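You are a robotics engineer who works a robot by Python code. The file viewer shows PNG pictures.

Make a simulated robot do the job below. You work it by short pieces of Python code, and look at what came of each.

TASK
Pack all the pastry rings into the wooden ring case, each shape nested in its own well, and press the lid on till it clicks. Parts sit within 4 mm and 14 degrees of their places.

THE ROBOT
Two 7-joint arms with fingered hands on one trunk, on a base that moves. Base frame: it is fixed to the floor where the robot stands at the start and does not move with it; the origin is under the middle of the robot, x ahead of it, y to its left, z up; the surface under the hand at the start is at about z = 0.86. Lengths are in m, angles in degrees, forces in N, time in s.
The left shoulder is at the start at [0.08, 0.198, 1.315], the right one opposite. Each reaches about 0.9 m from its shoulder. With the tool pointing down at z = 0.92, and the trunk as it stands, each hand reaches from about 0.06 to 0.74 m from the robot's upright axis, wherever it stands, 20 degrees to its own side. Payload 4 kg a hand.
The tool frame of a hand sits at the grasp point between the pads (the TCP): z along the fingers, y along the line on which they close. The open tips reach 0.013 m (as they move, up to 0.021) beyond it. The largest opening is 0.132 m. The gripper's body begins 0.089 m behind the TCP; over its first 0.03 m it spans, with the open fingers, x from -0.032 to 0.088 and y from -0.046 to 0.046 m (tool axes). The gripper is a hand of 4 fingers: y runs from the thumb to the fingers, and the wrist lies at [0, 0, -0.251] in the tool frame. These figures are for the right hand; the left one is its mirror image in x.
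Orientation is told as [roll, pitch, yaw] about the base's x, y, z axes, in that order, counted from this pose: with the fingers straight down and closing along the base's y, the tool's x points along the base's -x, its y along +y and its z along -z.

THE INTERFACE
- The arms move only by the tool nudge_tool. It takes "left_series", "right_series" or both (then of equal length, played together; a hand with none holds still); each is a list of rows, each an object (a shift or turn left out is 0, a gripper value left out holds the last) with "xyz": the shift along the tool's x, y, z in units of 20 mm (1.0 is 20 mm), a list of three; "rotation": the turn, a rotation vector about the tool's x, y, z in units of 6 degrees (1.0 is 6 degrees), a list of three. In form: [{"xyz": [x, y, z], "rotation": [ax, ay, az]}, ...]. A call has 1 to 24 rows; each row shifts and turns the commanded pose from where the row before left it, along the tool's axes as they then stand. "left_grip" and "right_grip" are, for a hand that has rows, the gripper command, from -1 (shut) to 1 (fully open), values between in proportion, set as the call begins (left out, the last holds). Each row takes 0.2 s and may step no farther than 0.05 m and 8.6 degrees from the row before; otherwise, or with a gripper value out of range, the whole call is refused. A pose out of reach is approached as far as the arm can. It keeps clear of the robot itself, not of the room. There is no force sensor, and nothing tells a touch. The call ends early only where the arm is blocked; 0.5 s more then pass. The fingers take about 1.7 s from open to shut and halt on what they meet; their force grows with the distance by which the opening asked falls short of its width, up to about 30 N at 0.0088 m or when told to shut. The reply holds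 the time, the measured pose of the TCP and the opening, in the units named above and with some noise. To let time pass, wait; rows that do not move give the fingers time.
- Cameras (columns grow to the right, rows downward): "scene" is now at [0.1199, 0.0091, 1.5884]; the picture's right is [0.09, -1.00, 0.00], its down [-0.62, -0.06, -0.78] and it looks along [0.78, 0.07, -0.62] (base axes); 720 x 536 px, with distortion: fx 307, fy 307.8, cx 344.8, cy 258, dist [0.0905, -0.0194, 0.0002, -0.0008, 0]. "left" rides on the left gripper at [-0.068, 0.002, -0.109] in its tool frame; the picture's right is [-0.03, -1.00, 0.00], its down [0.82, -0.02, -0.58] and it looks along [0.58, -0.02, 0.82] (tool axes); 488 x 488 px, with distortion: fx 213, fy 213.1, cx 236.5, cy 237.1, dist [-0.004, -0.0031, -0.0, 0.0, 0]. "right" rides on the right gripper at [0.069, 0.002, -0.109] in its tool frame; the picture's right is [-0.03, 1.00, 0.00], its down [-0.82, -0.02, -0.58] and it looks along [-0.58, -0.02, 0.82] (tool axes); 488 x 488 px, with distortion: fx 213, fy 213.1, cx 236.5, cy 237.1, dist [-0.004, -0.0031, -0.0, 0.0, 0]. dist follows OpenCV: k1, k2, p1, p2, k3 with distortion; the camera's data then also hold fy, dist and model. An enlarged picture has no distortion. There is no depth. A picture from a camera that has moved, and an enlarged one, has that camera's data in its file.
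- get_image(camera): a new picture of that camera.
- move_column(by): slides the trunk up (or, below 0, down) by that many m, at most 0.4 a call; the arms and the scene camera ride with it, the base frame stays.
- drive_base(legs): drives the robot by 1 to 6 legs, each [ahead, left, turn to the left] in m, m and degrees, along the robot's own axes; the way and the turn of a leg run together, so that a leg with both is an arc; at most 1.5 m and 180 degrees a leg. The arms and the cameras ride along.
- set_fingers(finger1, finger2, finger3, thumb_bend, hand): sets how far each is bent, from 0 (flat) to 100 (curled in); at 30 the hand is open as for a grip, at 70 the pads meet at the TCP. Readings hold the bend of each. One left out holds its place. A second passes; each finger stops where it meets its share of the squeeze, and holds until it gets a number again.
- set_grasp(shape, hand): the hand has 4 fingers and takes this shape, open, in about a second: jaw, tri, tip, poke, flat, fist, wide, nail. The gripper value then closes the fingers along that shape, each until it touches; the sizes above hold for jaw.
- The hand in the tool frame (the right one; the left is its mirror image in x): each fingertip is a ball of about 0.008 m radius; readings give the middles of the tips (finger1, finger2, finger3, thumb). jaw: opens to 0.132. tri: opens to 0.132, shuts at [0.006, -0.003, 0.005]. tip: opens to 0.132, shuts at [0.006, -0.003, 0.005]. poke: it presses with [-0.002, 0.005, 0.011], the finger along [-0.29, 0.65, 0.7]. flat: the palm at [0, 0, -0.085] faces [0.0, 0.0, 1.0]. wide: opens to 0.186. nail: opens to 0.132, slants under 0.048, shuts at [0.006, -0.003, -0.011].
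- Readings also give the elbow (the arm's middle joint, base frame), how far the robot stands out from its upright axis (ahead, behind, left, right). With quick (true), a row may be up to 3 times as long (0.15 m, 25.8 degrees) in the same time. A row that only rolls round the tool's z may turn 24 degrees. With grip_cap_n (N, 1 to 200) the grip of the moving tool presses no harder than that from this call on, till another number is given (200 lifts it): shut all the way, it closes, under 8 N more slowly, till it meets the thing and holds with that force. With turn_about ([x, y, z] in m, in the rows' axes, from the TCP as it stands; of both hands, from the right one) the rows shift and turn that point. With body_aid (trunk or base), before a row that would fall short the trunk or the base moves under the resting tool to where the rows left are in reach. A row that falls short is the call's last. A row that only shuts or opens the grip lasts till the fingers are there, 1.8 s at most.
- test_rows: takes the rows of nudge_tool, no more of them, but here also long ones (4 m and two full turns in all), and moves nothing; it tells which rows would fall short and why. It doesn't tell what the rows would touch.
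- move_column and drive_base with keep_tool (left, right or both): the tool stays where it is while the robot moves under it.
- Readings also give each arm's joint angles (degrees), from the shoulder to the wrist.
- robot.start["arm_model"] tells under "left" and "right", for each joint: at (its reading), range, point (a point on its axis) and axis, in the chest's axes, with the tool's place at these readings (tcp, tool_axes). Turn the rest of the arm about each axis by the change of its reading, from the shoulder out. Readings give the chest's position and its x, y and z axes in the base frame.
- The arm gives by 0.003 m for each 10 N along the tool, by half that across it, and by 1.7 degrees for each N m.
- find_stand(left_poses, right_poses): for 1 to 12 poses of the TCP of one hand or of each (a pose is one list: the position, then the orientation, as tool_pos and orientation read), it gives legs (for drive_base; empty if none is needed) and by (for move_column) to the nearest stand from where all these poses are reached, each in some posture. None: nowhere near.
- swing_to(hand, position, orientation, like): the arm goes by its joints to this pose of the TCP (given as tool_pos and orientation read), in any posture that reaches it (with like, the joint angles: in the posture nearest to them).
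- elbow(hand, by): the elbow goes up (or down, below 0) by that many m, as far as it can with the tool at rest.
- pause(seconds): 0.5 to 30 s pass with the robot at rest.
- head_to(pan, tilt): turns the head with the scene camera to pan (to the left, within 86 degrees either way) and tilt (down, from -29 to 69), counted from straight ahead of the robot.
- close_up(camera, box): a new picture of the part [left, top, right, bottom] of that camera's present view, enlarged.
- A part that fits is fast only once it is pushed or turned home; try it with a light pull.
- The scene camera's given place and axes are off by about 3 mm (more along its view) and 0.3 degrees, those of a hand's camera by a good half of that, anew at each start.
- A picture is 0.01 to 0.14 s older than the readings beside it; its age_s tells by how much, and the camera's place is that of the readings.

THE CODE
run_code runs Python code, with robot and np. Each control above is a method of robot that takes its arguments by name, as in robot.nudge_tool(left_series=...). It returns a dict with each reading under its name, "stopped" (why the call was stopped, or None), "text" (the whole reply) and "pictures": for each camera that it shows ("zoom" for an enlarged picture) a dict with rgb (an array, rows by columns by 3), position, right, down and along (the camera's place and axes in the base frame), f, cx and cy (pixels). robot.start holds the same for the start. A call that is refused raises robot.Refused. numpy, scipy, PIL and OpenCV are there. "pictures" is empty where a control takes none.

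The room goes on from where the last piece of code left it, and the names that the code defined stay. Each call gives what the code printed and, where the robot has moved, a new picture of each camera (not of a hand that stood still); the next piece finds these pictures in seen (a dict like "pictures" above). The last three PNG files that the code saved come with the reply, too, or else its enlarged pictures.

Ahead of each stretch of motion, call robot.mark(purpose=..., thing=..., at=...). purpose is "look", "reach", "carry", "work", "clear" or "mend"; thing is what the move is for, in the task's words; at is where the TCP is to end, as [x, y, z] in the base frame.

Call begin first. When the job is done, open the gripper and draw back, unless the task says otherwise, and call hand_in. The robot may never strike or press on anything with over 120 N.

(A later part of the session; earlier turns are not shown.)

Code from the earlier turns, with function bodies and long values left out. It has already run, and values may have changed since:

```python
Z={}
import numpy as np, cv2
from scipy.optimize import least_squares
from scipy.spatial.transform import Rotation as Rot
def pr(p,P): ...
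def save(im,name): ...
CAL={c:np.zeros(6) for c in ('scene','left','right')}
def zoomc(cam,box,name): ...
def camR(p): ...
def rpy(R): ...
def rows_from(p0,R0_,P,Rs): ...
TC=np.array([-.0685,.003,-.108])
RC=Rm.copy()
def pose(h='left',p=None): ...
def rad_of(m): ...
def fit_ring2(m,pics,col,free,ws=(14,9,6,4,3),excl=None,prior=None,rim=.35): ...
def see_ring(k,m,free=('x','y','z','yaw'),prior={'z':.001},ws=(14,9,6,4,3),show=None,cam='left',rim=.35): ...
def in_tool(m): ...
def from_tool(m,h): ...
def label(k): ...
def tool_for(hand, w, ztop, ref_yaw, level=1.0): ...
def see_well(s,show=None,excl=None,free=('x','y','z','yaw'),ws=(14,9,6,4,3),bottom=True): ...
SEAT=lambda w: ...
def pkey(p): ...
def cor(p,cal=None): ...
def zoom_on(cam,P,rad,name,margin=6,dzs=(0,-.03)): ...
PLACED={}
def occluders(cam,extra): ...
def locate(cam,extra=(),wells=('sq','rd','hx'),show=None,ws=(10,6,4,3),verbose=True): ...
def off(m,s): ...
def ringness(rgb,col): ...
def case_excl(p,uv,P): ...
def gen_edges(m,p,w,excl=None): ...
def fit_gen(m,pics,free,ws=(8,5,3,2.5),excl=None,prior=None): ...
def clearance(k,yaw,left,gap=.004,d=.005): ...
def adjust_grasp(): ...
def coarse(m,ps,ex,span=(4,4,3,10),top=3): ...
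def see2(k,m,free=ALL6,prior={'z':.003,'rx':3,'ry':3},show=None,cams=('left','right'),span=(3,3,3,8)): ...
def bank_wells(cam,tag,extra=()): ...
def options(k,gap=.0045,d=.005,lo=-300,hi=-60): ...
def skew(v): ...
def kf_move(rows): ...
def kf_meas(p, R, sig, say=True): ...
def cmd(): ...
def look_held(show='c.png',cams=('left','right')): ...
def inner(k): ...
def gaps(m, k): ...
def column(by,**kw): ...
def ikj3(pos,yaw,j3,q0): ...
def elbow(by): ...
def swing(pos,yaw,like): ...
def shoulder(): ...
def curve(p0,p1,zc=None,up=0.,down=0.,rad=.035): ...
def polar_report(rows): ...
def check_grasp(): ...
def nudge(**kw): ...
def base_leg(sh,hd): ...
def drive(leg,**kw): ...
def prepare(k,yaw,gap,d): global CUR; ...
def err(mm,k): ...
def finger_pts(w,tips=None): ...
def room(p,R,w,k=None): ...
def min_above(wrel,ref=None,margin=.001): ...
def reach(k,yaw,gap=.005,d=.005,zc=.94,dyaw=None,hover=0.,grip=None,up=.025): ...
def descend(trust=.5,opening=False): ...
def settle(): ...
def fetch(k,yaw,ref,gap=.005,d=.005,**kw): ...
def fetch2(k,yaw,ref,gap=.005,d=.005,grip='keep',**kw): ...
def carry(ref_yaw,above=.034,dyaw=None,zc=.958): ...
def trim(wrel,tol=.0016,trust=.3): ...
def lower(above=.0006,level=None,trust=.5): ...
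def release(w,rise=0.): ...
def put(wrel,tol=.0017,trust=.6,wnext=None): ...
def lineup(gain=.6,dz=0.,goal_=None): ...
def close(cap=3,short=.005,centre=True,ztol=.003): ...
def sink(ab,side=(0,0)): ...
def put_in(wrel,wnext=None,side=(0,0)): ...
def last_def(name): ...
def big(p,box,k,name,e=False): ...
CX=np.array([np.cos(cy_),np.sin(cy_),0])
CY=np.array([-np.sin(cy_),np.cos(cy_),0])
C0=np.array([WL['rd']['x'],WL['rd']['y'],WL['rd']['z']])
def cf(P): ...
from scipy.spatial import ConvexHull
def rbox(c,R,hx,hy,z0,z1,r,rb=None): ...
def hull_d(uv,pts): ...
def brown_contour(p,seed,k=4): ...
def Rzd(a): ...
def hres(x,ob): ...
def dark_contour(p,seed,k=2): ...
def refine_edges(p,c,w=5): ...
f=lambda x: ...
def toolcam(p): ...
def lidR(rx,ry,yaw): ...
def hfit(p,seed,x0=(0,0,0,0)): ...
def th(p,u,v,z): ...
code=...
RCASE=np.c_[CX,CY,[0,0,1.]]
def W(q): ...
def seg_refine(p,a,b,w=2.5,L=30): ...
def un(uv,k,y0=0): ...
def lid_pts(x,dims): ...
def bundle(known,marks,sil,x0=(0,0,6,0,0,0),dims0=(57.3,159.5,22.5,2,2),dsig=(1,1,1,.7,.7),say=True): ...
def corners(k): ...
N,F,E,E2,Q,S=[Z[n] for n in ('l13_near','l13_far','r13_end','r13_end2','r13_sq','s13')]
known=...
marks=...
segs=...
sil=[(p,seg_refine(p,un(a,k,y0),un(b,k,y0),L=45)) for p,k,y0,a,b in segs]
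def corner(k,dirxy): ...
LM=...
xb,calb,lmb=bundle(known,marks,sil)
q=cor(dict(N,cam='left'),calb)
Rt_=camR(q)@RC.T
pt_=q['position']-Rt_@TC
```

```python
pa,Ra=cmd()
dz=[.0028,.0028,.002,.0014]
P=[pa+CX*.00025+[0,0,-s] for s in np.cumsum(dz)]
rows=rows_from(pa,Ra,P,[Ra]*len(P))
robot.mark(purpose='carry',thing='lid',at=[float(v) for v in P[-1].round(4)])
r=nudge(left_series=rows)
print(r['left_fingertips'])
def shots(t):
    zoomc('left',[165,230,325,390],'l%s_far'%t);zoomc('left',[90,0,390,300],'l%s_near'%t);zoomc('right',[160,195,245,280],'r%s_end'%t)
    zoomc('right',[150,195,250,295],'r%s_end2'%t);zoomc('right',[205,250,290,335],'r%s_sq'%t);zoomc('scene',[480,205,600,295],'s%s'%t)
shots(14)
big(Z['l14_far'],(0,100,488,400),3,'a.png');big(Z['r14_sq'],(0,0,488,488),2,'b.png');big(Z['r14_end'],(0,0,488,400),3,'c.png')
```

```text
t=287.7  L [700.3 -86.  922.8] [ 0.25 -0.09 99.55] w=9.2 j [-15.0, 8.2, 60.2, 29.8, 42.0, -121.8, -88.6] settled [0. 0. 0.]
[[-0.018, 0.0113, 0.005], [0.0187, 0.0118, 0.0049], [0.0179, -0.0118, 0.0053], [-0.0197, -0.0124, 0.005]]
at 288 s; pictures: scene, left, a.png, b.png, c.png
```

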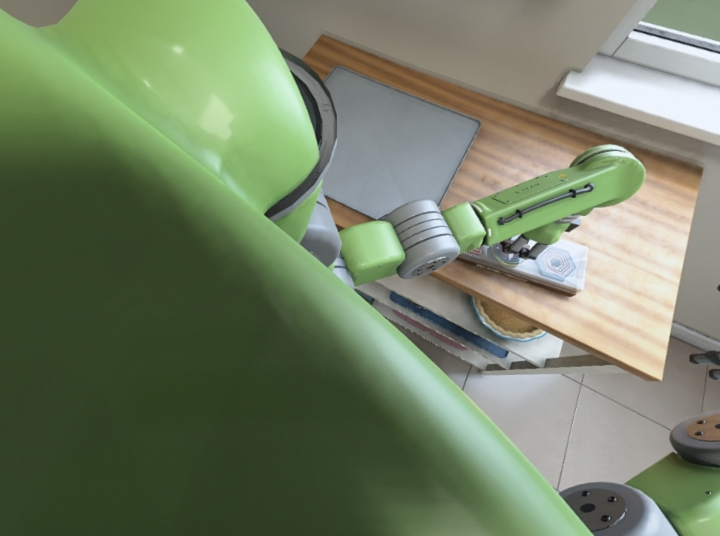

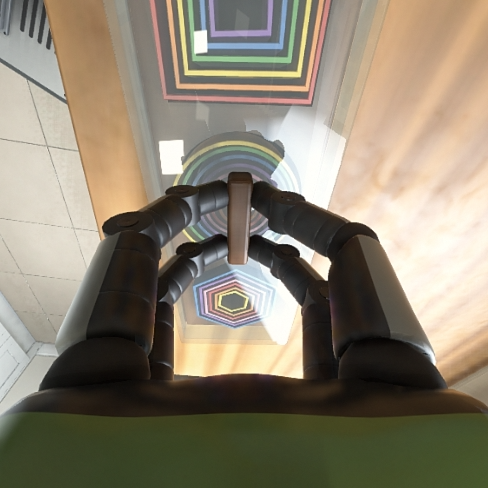

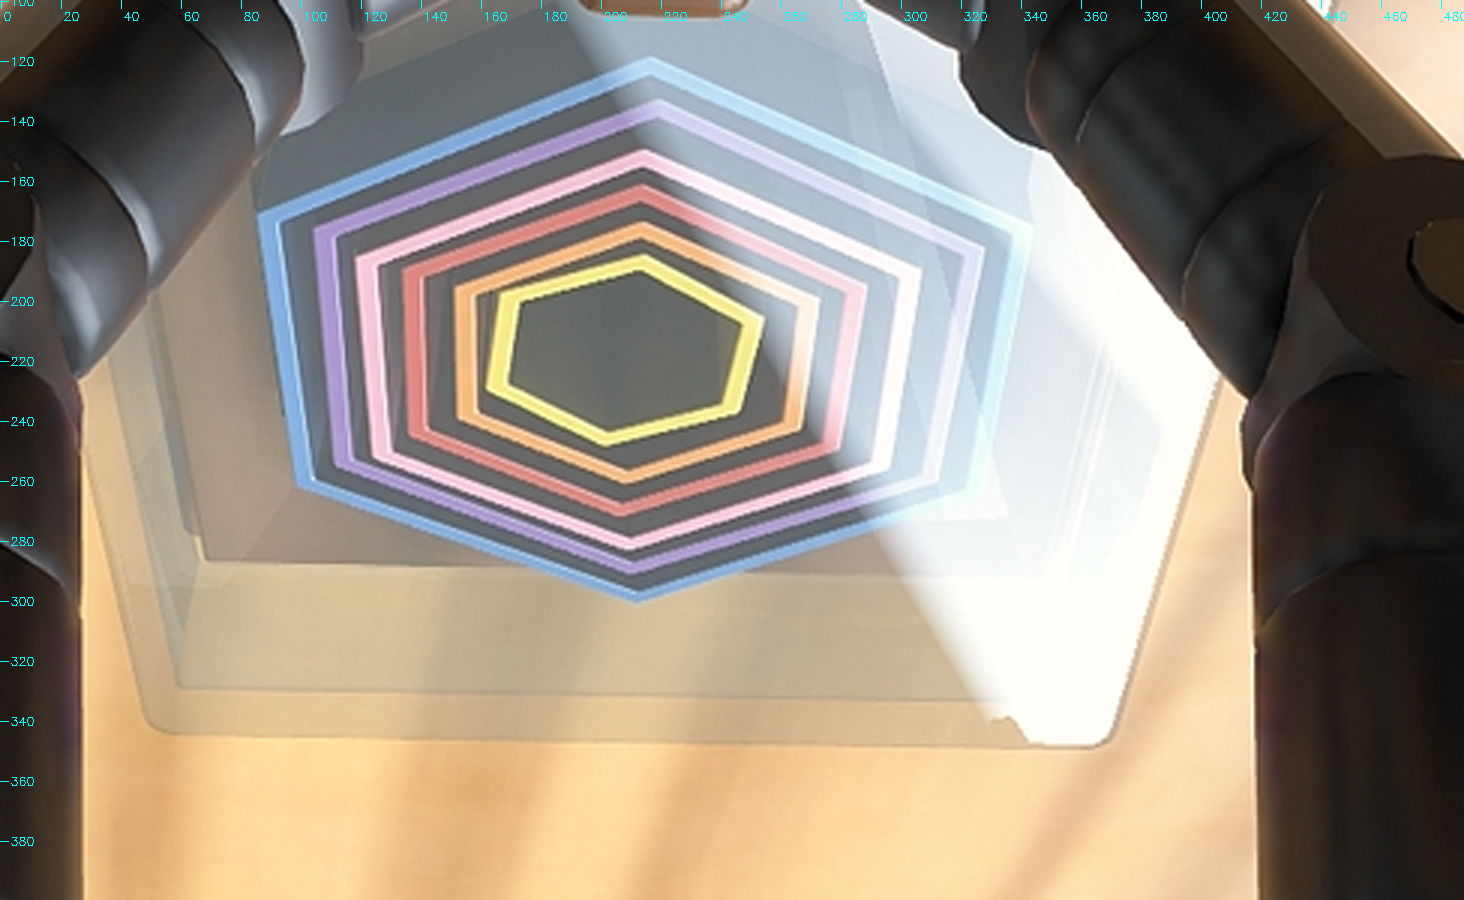

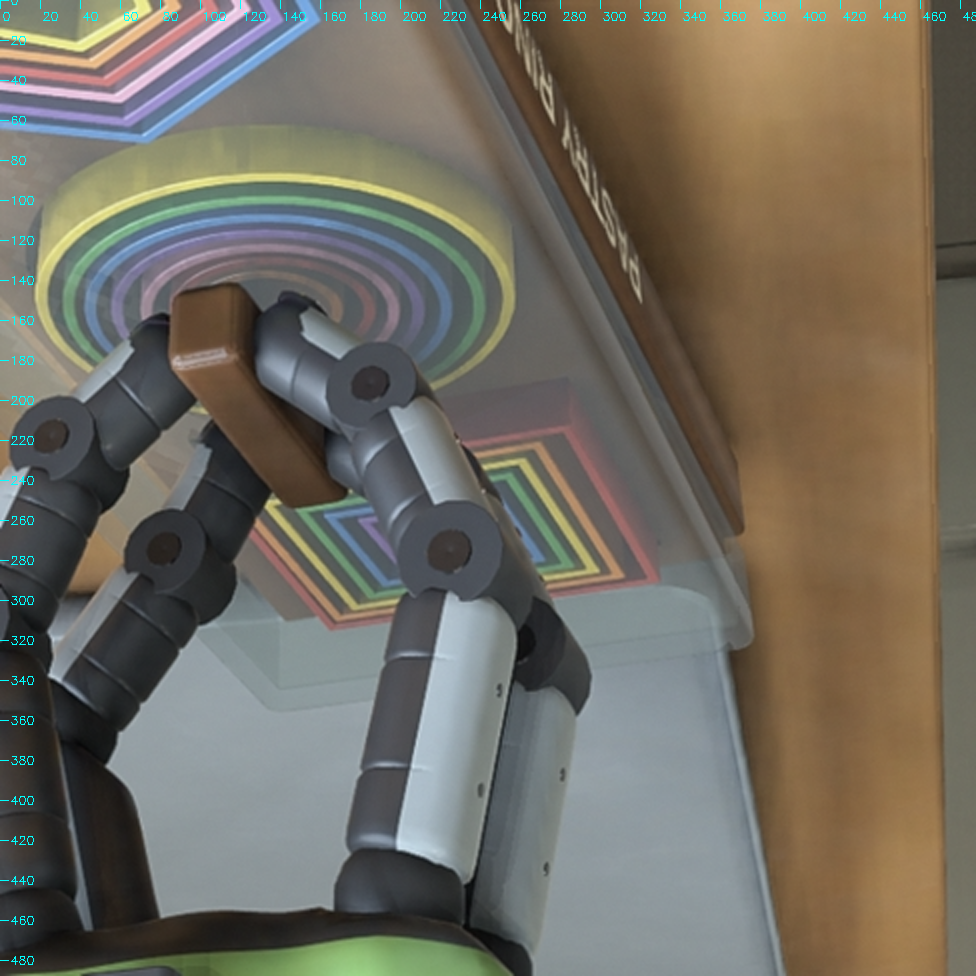

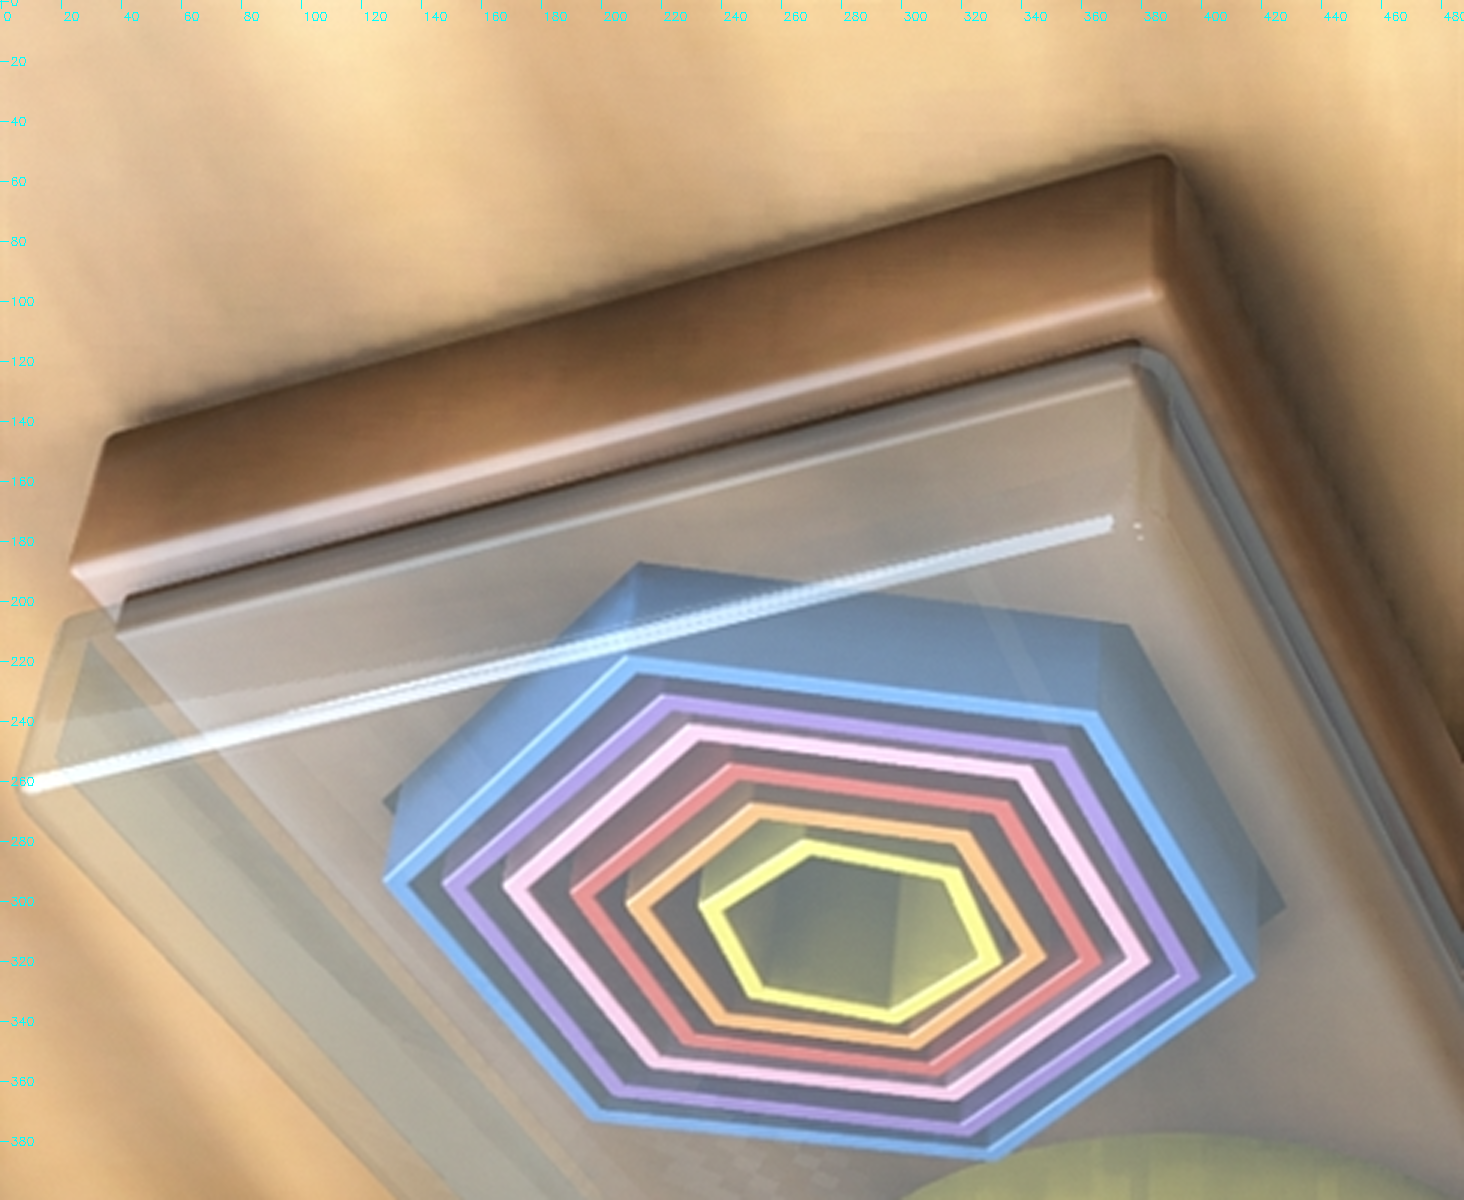

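```python
code='''
def track(pa_,pb_,uv,guess=None,w=9,s=6):
    A=pa_['rgb'].astype(np.float32);B=pb_['rgb'].astype(np.float32);guess=uv if guess is None else guess
    T=cv2.getRectSubPix(A,(2*w+1,2*w+1),(float(uv[0]),float(uv[1])));I=cv2.getRectSubPix(B,(2*(w+s)+1,2*(w+s)+1),(float(guess[0]),float(guess[1])))
    m=cv2.matchTemplate(I,T,cv2.TM_CCOEFF_NORMED);j,i=np.unravel_index(m.argmax(),m.shape)
    if not(0<i<2*s and 0<j<2*s): return None,0
    sub=lambda a,b,c:(a-c)/(2*(a-2*b+c)-1e-9)
    return np.array(guess)+[i-s+sub(*m[j,i-1:i+2]),j-s+sub(*m[j-1:j+2,i])],m.max()
def remeasure(t,xguess,t0='13',minc=.8,w=2.5,say=False,show=True):
    new=lambda p:Z[p['name'].replace(t0,str(t))];kn=[];mk=[]
    for lst,out in ((known,kn),(marks,mk)):
        for p,uv,q in lst:
            X=W(lmb[q] if isinstance(q,str) else q);pn=new(p)
            g=uv+pr(cor(pn,calb),X)[0]-pr(cor(p,calb),X)[0] if p['cam']=='left' else uv
            v,c=track(p,pn,uv,g,w=7,s=7 if p['cam']=='left' else 4)
            if c>minc: out.append((pn,v,q))
    x=np.array(xguess,float);dims=xb[6:11];cal=calb
    for it,ww in enumerate((w+2,w)):
        sl=[];P0=lid_pts(xb[:6],dims);P1=lid_pts(x[:6],dims)
        for p,k,y0,a,b in segs:
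            pn=new(p);ab=[]
            for e in (a,b):
                e=un(e,k,y0)
                if p['cam']=='left': ab.append(e);continue
                u0=pr(cor(p,calb),P0);u1=pr(cor(pn,cal),P1);h=ConvexHull(u0);best=None
                for i,j in h.simplices:
                    d=u0[j]-u0[i];s_=np.clip((e-u0[i])@d/(d@d),0,1);ds=np.linalg.norm(u0[i]+s_*d-e)
                    if best is None or ds<best[0]: best=(ds,u1[i]+s_*(u1[j]-u1[i]))
                ab.append(best[1])
            pts=seg_refine(pn,ab[0],ab[1],w=ww,L=45);pts=pts[(pts>3).all(1)];sl.append((pn,pts))
        x,cal,lm=bundle(kn,mk,sl,x0=x[:6],dims0=dims,dsig=(.05,)*5,say=say and it==1)
    q=cor(new(N),cal);Rt_=camR(q)@RC.T;pt_=q['position']-Rt_@TC;print('n',len(kn),len(mk),'tool',cf(pt_),rpy(Rt_).round(2),'lid bottom centre in tool',(Rt_.T@(W([x[0],x[1]-1.8,x[2]])[0]-pt_)*1000).round(2))
    if show:
        ims=[]
        for p in (E2,Q,F):
            pn=new(p);im=cv2.resize(pn['rgb'],None,fx=2,fy=2,interpolation=cv2.INTER_CUBIC).copy();u=pr(cor(pn,cal),lid_pts(x[:6],x[6:11]));h=ConvexHull(u)
            cv2.polylines(im,[np.round((u[h.vertices]*2+.5)*16).astype(np.int32)],True,(255,0,0),1,cv2.LINE_AA,4)
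            for pp,pts in sl:
                if pp is pn:
                    for a in pts: cv2.circle(im,tuple(int(v) for v in np.round(a*2+.5)),2,(0,255,0),-1)
            ims.append(im)
        save(ims[0],'a.png');save(ims[1],'b.png')
    return x,cal
'''
open('lib17.py','w').write(code);exec(code)
x14,cal14=remeasure(14,[0.3,0.5,-2.5,-.39,0,.05],say=True)
```

```text
lid in case: xyz [ 0.79  0.35 -2.51] rot [-0.13 -0.06 -0.01] sd [0.17 0.27 0.26 0.1  0.24 0.08] dims [ 57.55 159.66  23.02   2.18   1.59]
lid in case: xyz [ 0.92  0.38 -2.65] rot [-0.19 -0.09 -0.06] sd [0.18 0.27 0.26 0.1  0.24 0.08] dims [ 57.55 159.66  23.02   2.18   1.59]
known [[0.3, 0.1], [-0.2, 0.4], [-0.2, 0.8], [-0.3, -3.0], [-0.7, -0.3], [0.9, -0.0], [-0.9, -0.6], [0.4, -0.8], [-1.0, 1.1], [0.6, 1.4]]
marks [[-0.2, -0.1], [0.1, 0.0], [-0.2, 0.7], [-0.3, -0.2], [0.3, -0.1], [0.3, -0.3], [0.0, -0.5], [-0.3, 0.1], [0.0, 0.1], [-0.1, 0.2], [-0.2, -0.4], [0.1, 0.5], [0.1, 0.1], [0.1, -0.2], [-1.0, -0.4], [-0.3, 0.5], [0.1, -0.3]]
sil [[-0.1, -0.1, -0.0, -0.2, -0.2, 0.7], [0.1, 0.1, 0.3, 0.3, 0.5, -2.5, -1.1], [0.0, -0.1], [0.7, 0.3, 0.2, 0.0, -0.1, -0.3], [-0.4, -0.3, -0.0], [0.4, 0.4, 0.4, 0.2, 0.2, -0.0, -0.0], [-1.3], [0.7, 0.8, 0.8, 0.8, 0.8, -1.9, 0.2], [-0.1, -0.1, 0.1, 0.2, 0.2], [0.2, 0.2, 0.2, 0.2, 0.2, 0.0], [-0.1], [-0.2, -0.2], [0.7, -0.2], [0.6], [0.1, 0.1, 0.1], [-0.5, -0.2, -0.2, -0.1, -0.1]]
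{'left': array([-0.86,  0.09, -0.12,  0.03,  0.05, -0.03]), 'right': array([ 0.12, -0.41,  0.41,  0.06, -0.01,  0.13]), 'scene': array([-0.3 ,  0.02, -0.16,  0.05,  0.07,  0.05])}
n 10 17 tool [ 1.  -0.6 34. ] [ 0.23 -0.12 99.61] lid bottom centre in tool [ 0.92 -0.08 36.65]
at 288 s; pictures: a.png, b.png
```

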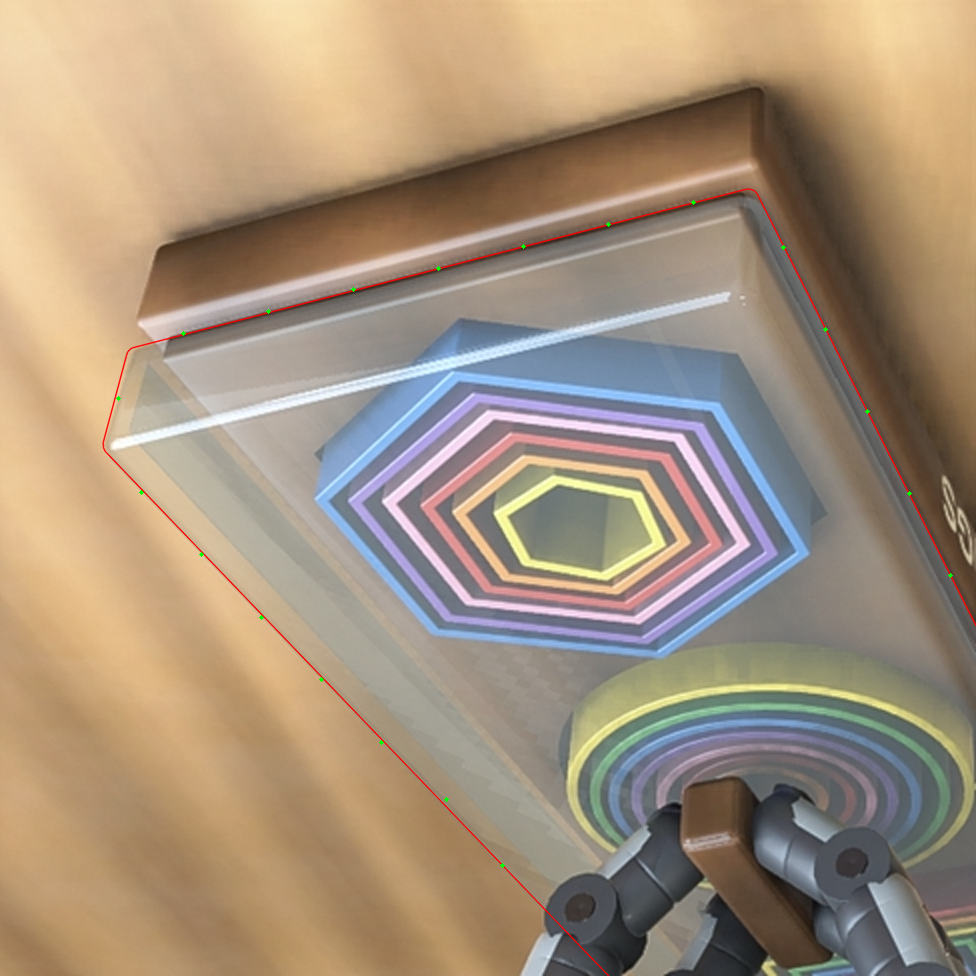

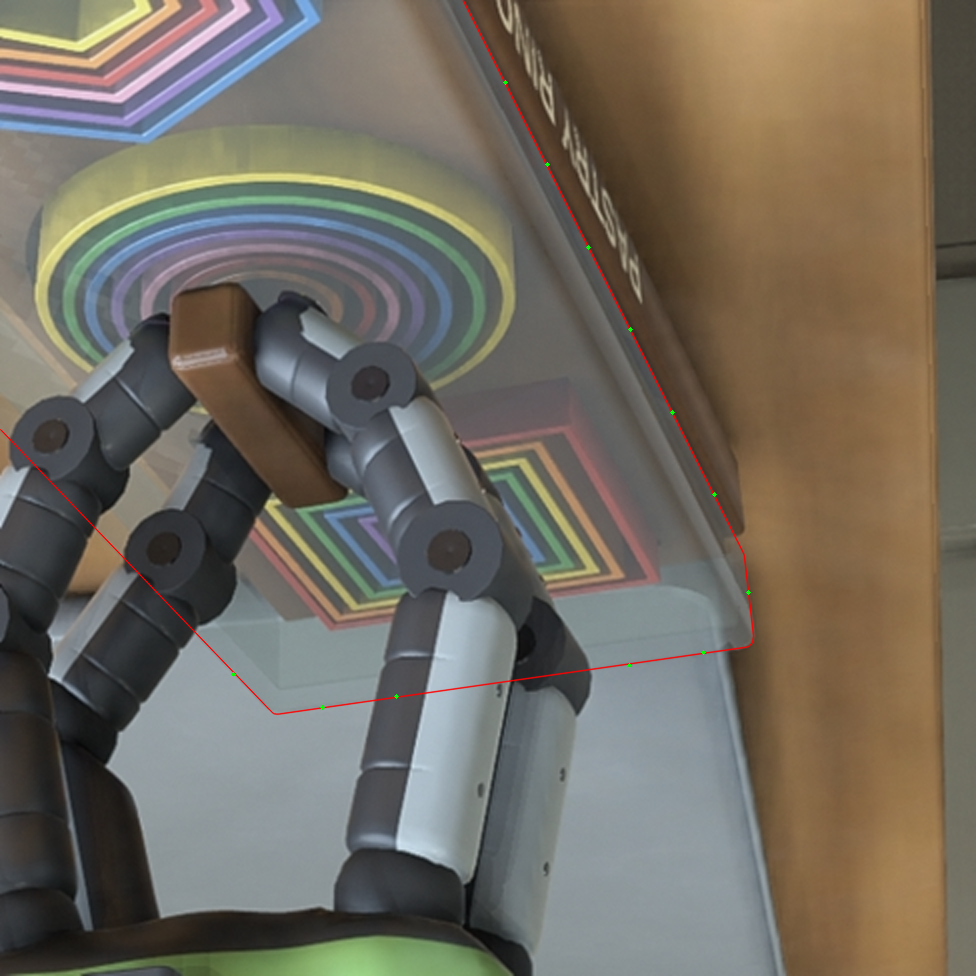

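```python
pa,Ra=cmd();pset=pa.copy();print(pa)
dz=[.0015,.002,.0022,.0022,.0022,.002,0]
P=[pa-CX*.0004+[0,0,-s] for s in np.cumsum(dz)]
rows=rows_from(pa,Ra,P,[Ra]*len(P))
robot.mark(purpose='work',thing='lid',at=[float(v) for v in (pa+[0,0,-.004]).round(4)])
r=nudge(left_series=rows);CMDZ=-sum(dz)
print(r['text'])
shots(15)
big(Z['l15_far'],(0,100,488,400),3,'a.png');big(Z['r15_sq'],(0,0,488,488),2,'b.png');big(Z['r15_end'],(0,0,488,400),3,'c.png')
```

```text
[ 0.6993 -0.0867  0.9227]
t=289.1  L [700.1 -86.8 919.6] [-0.07  0.07 99.46] w=9.4 j [-15.1, 8.8, 58.9, 29.9, 41.2, -120.4, -89.4] settled [0. 0. 0.]
time_s: 289.1
left_tool_pos: [0.6992, -0.0879, 0.9188]
left_orientation: [0.0, 0.1, 99.4]
left_width: 0.0094
left_shape: tip
left_bend: [68.0, 68.0, 68.0, 67.0]
left_fingertips: [[-0.0184, 0.012, 0.0046], [0.0187, 0.0118, 0.0049], [0.0179, -0.0118, 0.0053], [-0.0192, -0.0104, 0.0059]]
left_joint angles: [-15.1, 8.8, 58.9, 29.9, 41.2, -120.4, -89.4]
left_elbow: [0.4612, 0.114, 1.1663]
right_tool_pos: [0.6313, -0.3855, 1.0437]
right_orientation: [0.0, -13.9, 82.3]
right_width: 0.1319
right_shape: jaw
right_bend: [30.0, 30.0, 30.0, 30.0]
right_fingertips: [[0.018, 0.074, 0.0051], [-0.0178, 0.0745, 0.0052], [-0.0182, -0.0742, 0.0048], [0.0184, -0.0732, 0.0051]]
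right_joint angles: [9.3, 37.8, 37.2, 34.3, 129.1, 153.3, -86.0]
right_elbow: [0.3757, -0.2741, 1.2235]
left joints allow a turn about the tool's z of: [90.0, -270.0]
trunk travel left (down, up): [-0.775, 0.065]
robot x, y, heading: [0.1578, 0.089, -25.1]
stands out: [0.718, 0.275, 0.28, 0.354]
chest position: [0.1576, 0.0903, 1.3626]
chest axes: [[0.907, -0.4212, -0.0011], [0.4212, 0.907, 0.0006], [0.0008, -0.0011, 1.0]]
head pan, tilt: [55.1, 68.7]
at 289 s; pictures: scene, left, a.png, b.png, c.png
```

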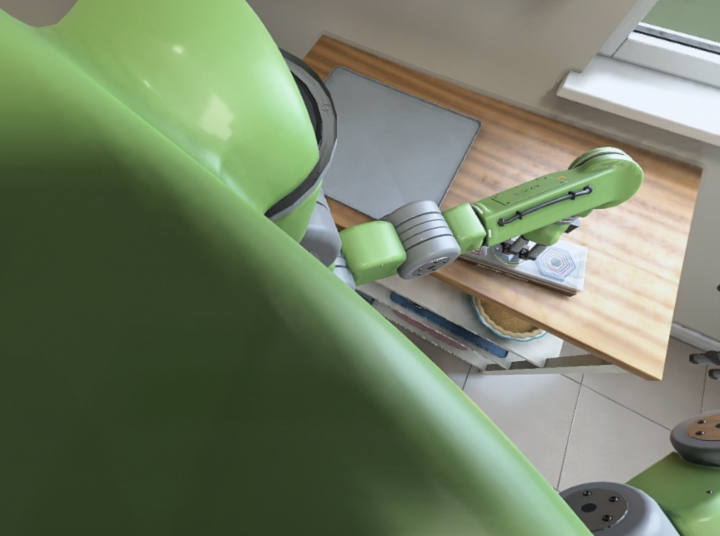

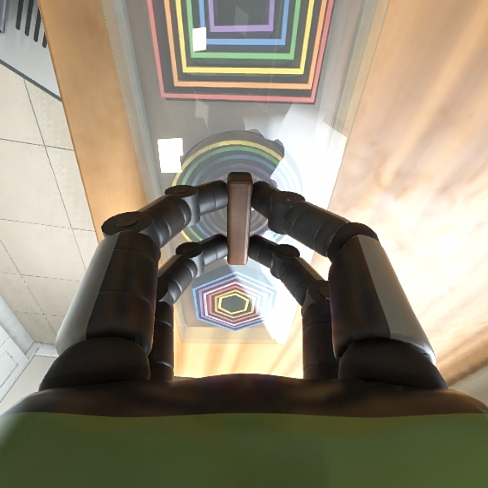

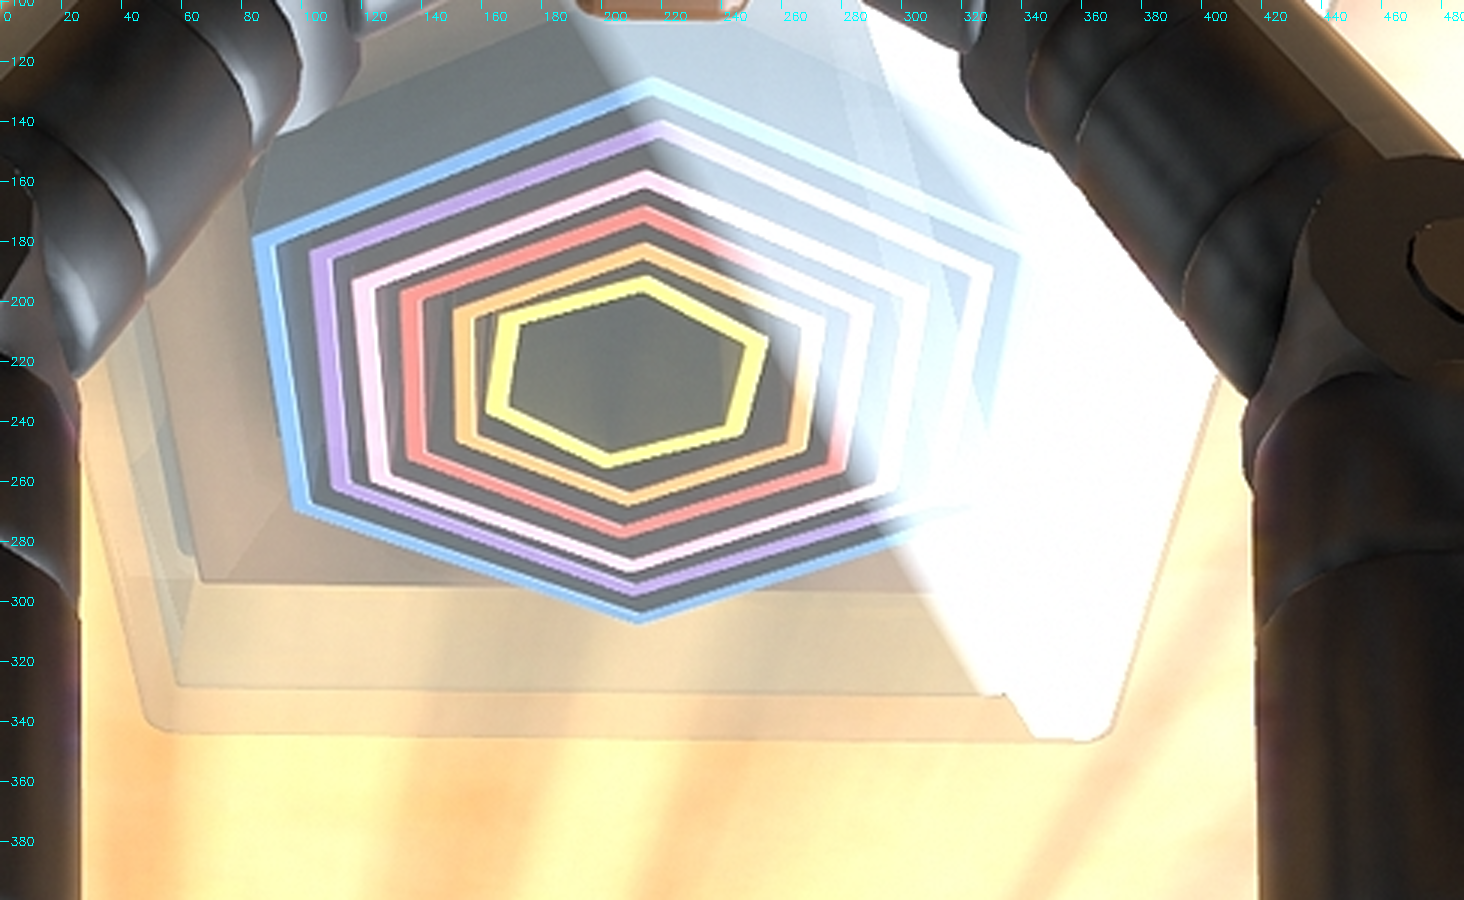

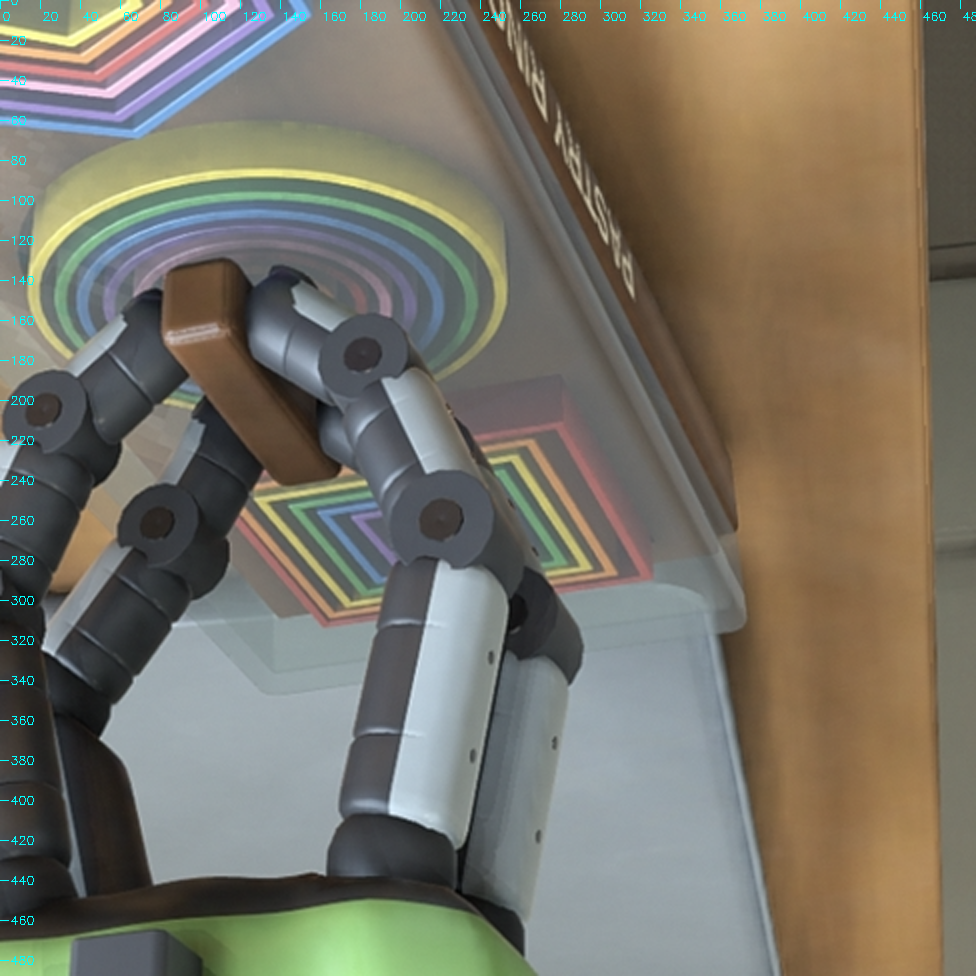

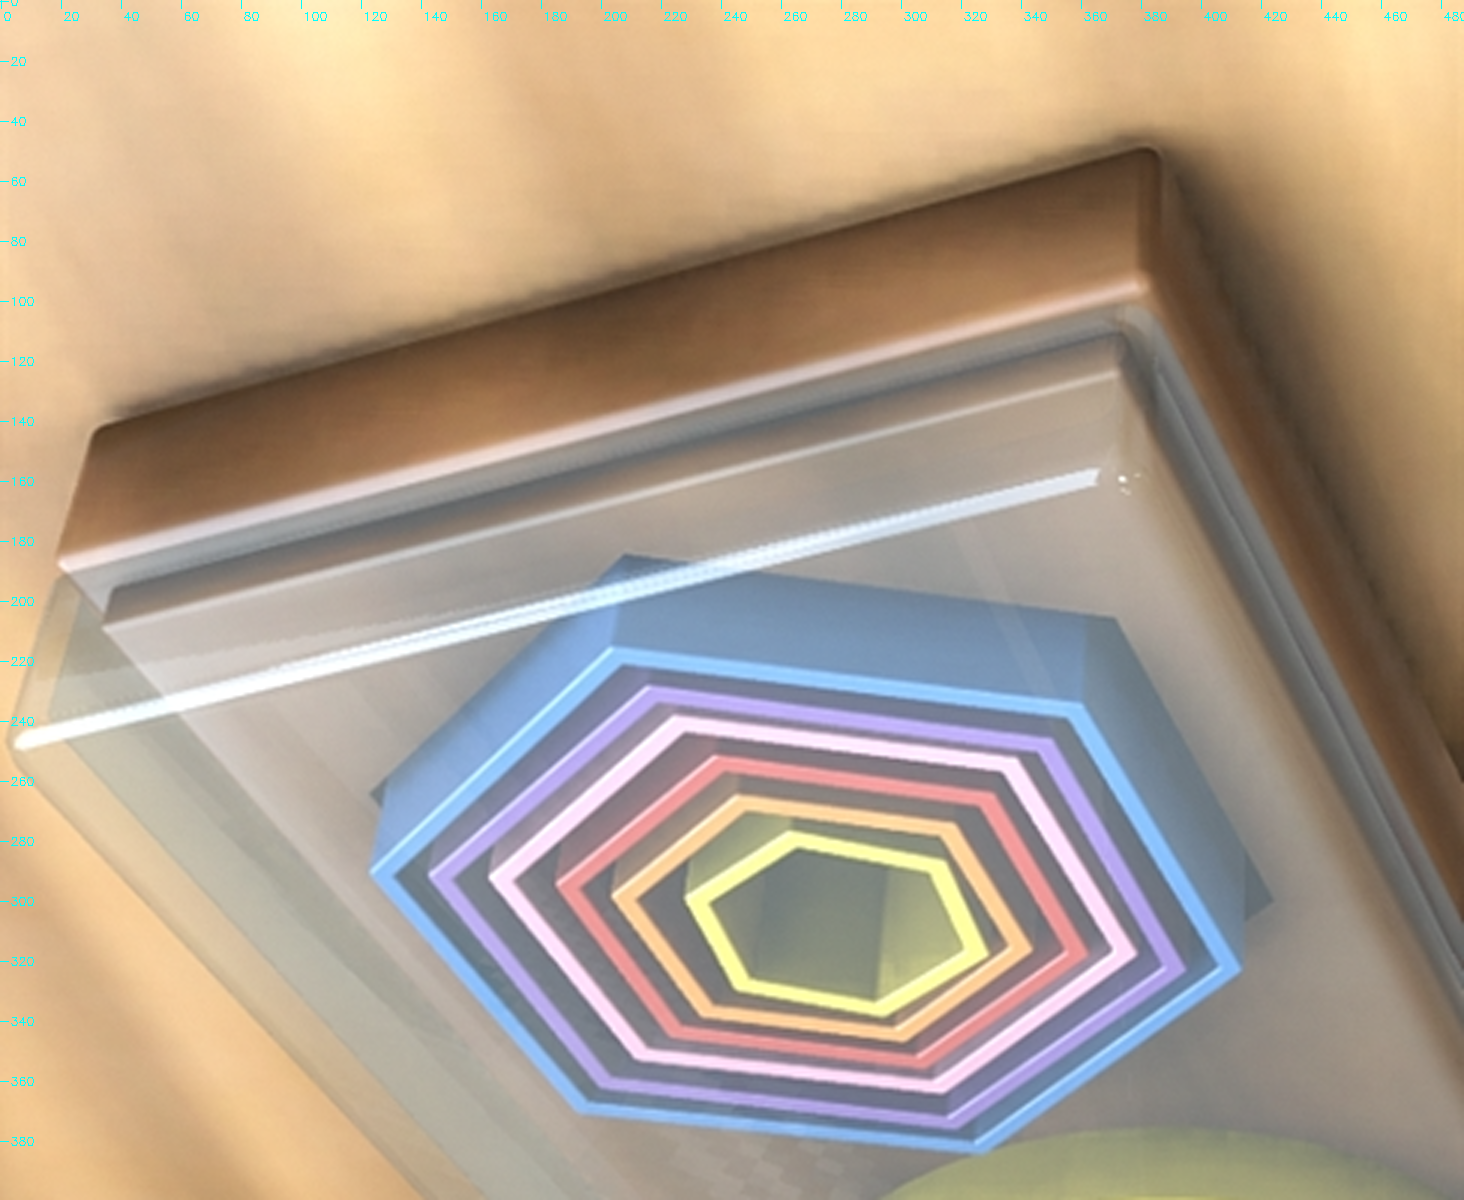

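```python
def remeasure2(t,xguess,**kw):
    return remeasure(t,xguess,**kw)
s_=open('lib17.py').read().replace("s=7 if p['cam']=='left' else 4","s=7");exec(s_)
x15,cal15=remeasure(15,[0.3,0.3,-6,0,0,0],say=True)
zoomc('right',[205,185,245,225],'r15_c1');zoomc('right',[150,205,190,245],'r15_c2');
save(np.hstack([big(Z['r15_c2'],(0,0,488,488),1.5,None),big(Z['r15_c1'],(0,0,488,488),1.5,None)]),'c.png')
```

```text
lid in case: xyz [ 0.52 -0.27 -5.82] rot [-0.12 -0.02 -0.05] sd [0.19 0.26 0.26 0.1  0.25 0.08] dims [ 57.55 159.66  23.02   2.18   1.59]
lid in case: xyz [ 0.71 -0.1  -6.  ] rot [-0.21 -0.15 -0.1 ] sd [0.21 0.26 0.27 0.1  0.24 0.09] dims [ 57.55 159.66  23.02   2.18   1.59]
known [[1.0, -0.2], [-0.7, 0.1], [-0.3, -0.3], [1.0, 3.0], [-0.3, -0.4], [1.2, -0.3], [-0.3, -0.2], [0.5, -1.0], [-0.6, 0.6], [0.1, 1.5]]
marks [[0.2, -0.1], [0.1, -0.0], [0.2, 0.4], [-0.5, -0.7], [0.2, -0.2], [-0.7, 0.1], [0.1, -0.3], [-0.2, 0.3], [0.1, -0.0], [-0.1, 0.1], [0.2, -0.3], [0.2, 0.7], [0.2, 0.2], [0.0, 0.3], [-0.7, 0.0], [-0.1, 0.5], [0.1, -0.5]]
sil [[-1.0, 0.3, 0.1, -0.2, -0.4], [0.2, 0.2, 0.2, 0.2, 0.3, -2.4, -1.2], [0.1, -0.2], [0.6, 0.4, 0.2, 0.2, -0.2, -0.5], [0.1, 0.0, -0.0, -0.1, 0.1, 0.2, 0.2], [-0.2], [0.7, 0.7, 0.8, 0.8, -1.9, -1.9, 0.8], [-0.0, -0.0, 0.2, 0.2, 0.2], [0.2, 0.2, 0.2, 0.2, 0.2, 0.2], [0.1], [-0.0, -0.2], [0.5, 0.2], [0.9], [-0.1, -0.2, -0.2], [-0.3, -0.2, 0.1, -0.1, 0.0]]
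{'left': array([-0.95,  0.24,  0.39,  0.08,  0.06, -0.11]), 'right': array([-0.62, -0.03,  0.82,  0.1 , -0.06,  0.14]), 'scene': array([-0.36,  0.14, -0.31,  0.07,  0.05,  0.05])}
n 10 17 tool [ 0.6 -1.7 30.5] [-0.05 -0.01 99.58] lid bottom centre in tool [ 0.24 -0.06 36.49]
at 289 s; pictures: a.png, b.png, c.png
```

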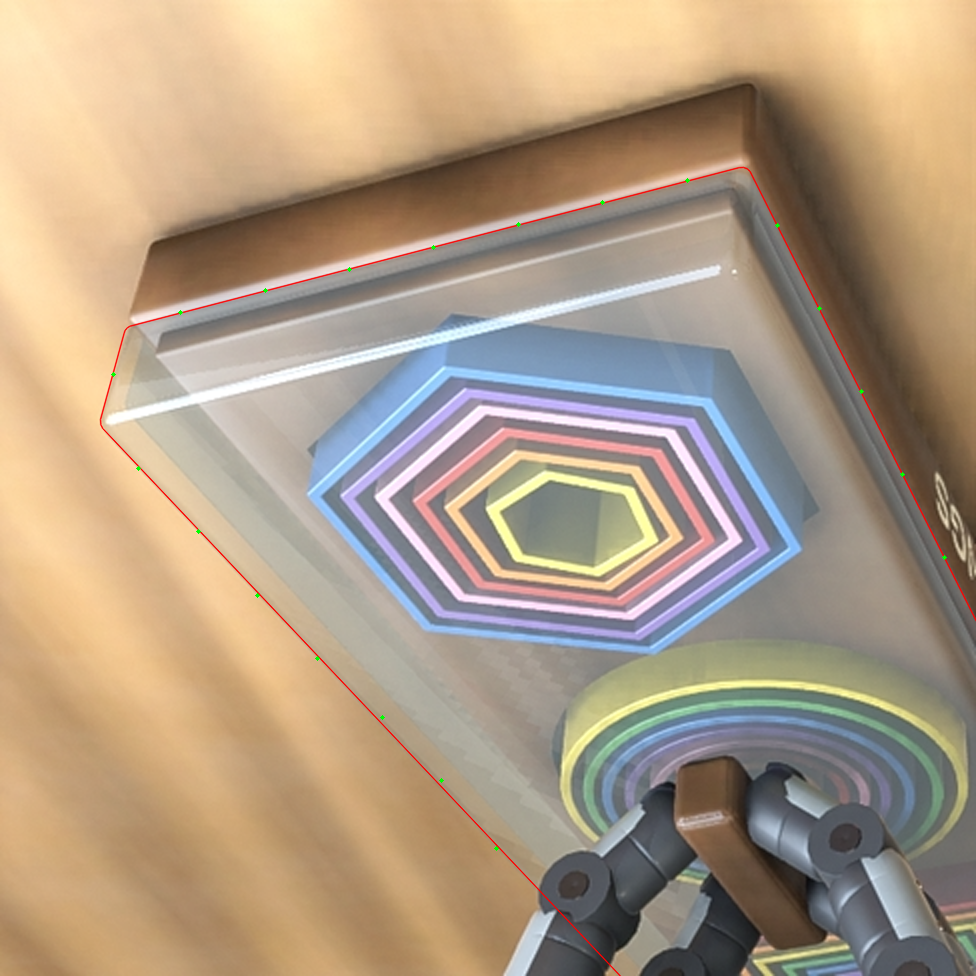

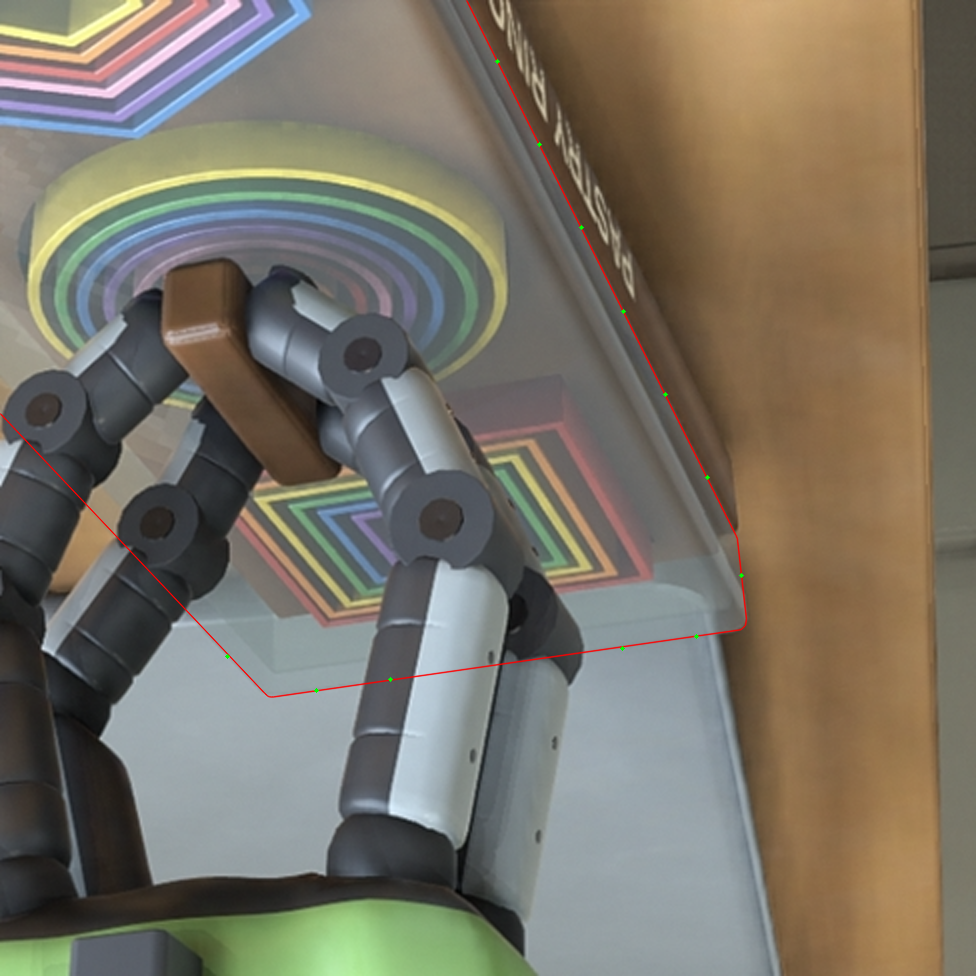

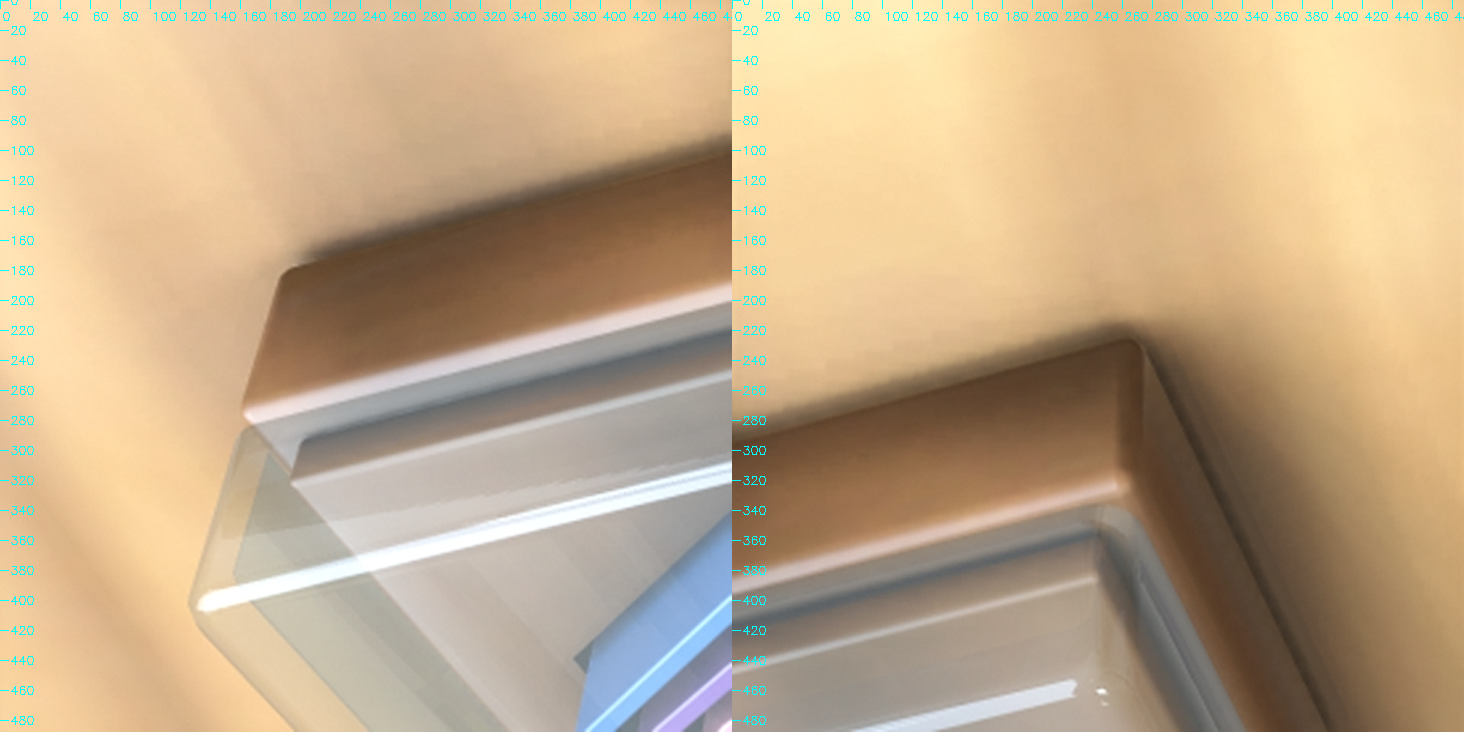

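```python
rows=[{'xyz':[0,0,.1]}]*3+[{'xyz':[0,0,0]}]
robot.mark(purpose='work',thing='lid',at=[0.6993,-0.0873,0.9185])
r=nudge(left_series=rows);CMDZ-=.006
print(r['left_tool_pos'],r['left_fingertips'])
shots(16)
x16,cal16=remeasure(16,x15[:6],show=False)
big(Z['r16_sq'],(0,0,488,488),2,'b.png');big(Z['r16_end'],(0,0,488,400),3,'c.png')
```

```text
t=290.0  L [699.8 -88.2 918.6] [-0.18  0.23 99.34] w=10.5 j [-15.0, 9.3, 58.1, 29.8, 40.9, -119.8, -89.9] settled [0. 0. 0.]
[0.7005, -0.0877, 0.9179] [[-0.0184, 0.012, 0.0046], [0.0178, 0.0119, 0.0044], [0.0176, -0.0118, 0.0041], [-0.0199, -0.0112, 0.0041]]
lid in case: xyz [ 0.88  0.21 -7.15] rot [-0.22  0.56 -0.4 ] sd [0.31 0.48 0.34 0.15 0.29 0.13] dims [ 57.5  159.67  23.     2.19   1.6 ]
lid in case: xyz [ 1.19  0.34 -7.26] rot [-0.22  0.44 -0.32] sd [0.28 0.49 0.33 0.15 0.28 0.11] dims [ 57.51 159.67  23.01   2.18   1.6 ]
n 4 12 tool [ 0.7 -1.9 29.8] [-0.02 -0.33 99.39] lid bottom centre in tool [-0.26 -0.46 37.11]
at 290 s; pictures: scene, b.png, c.png
```

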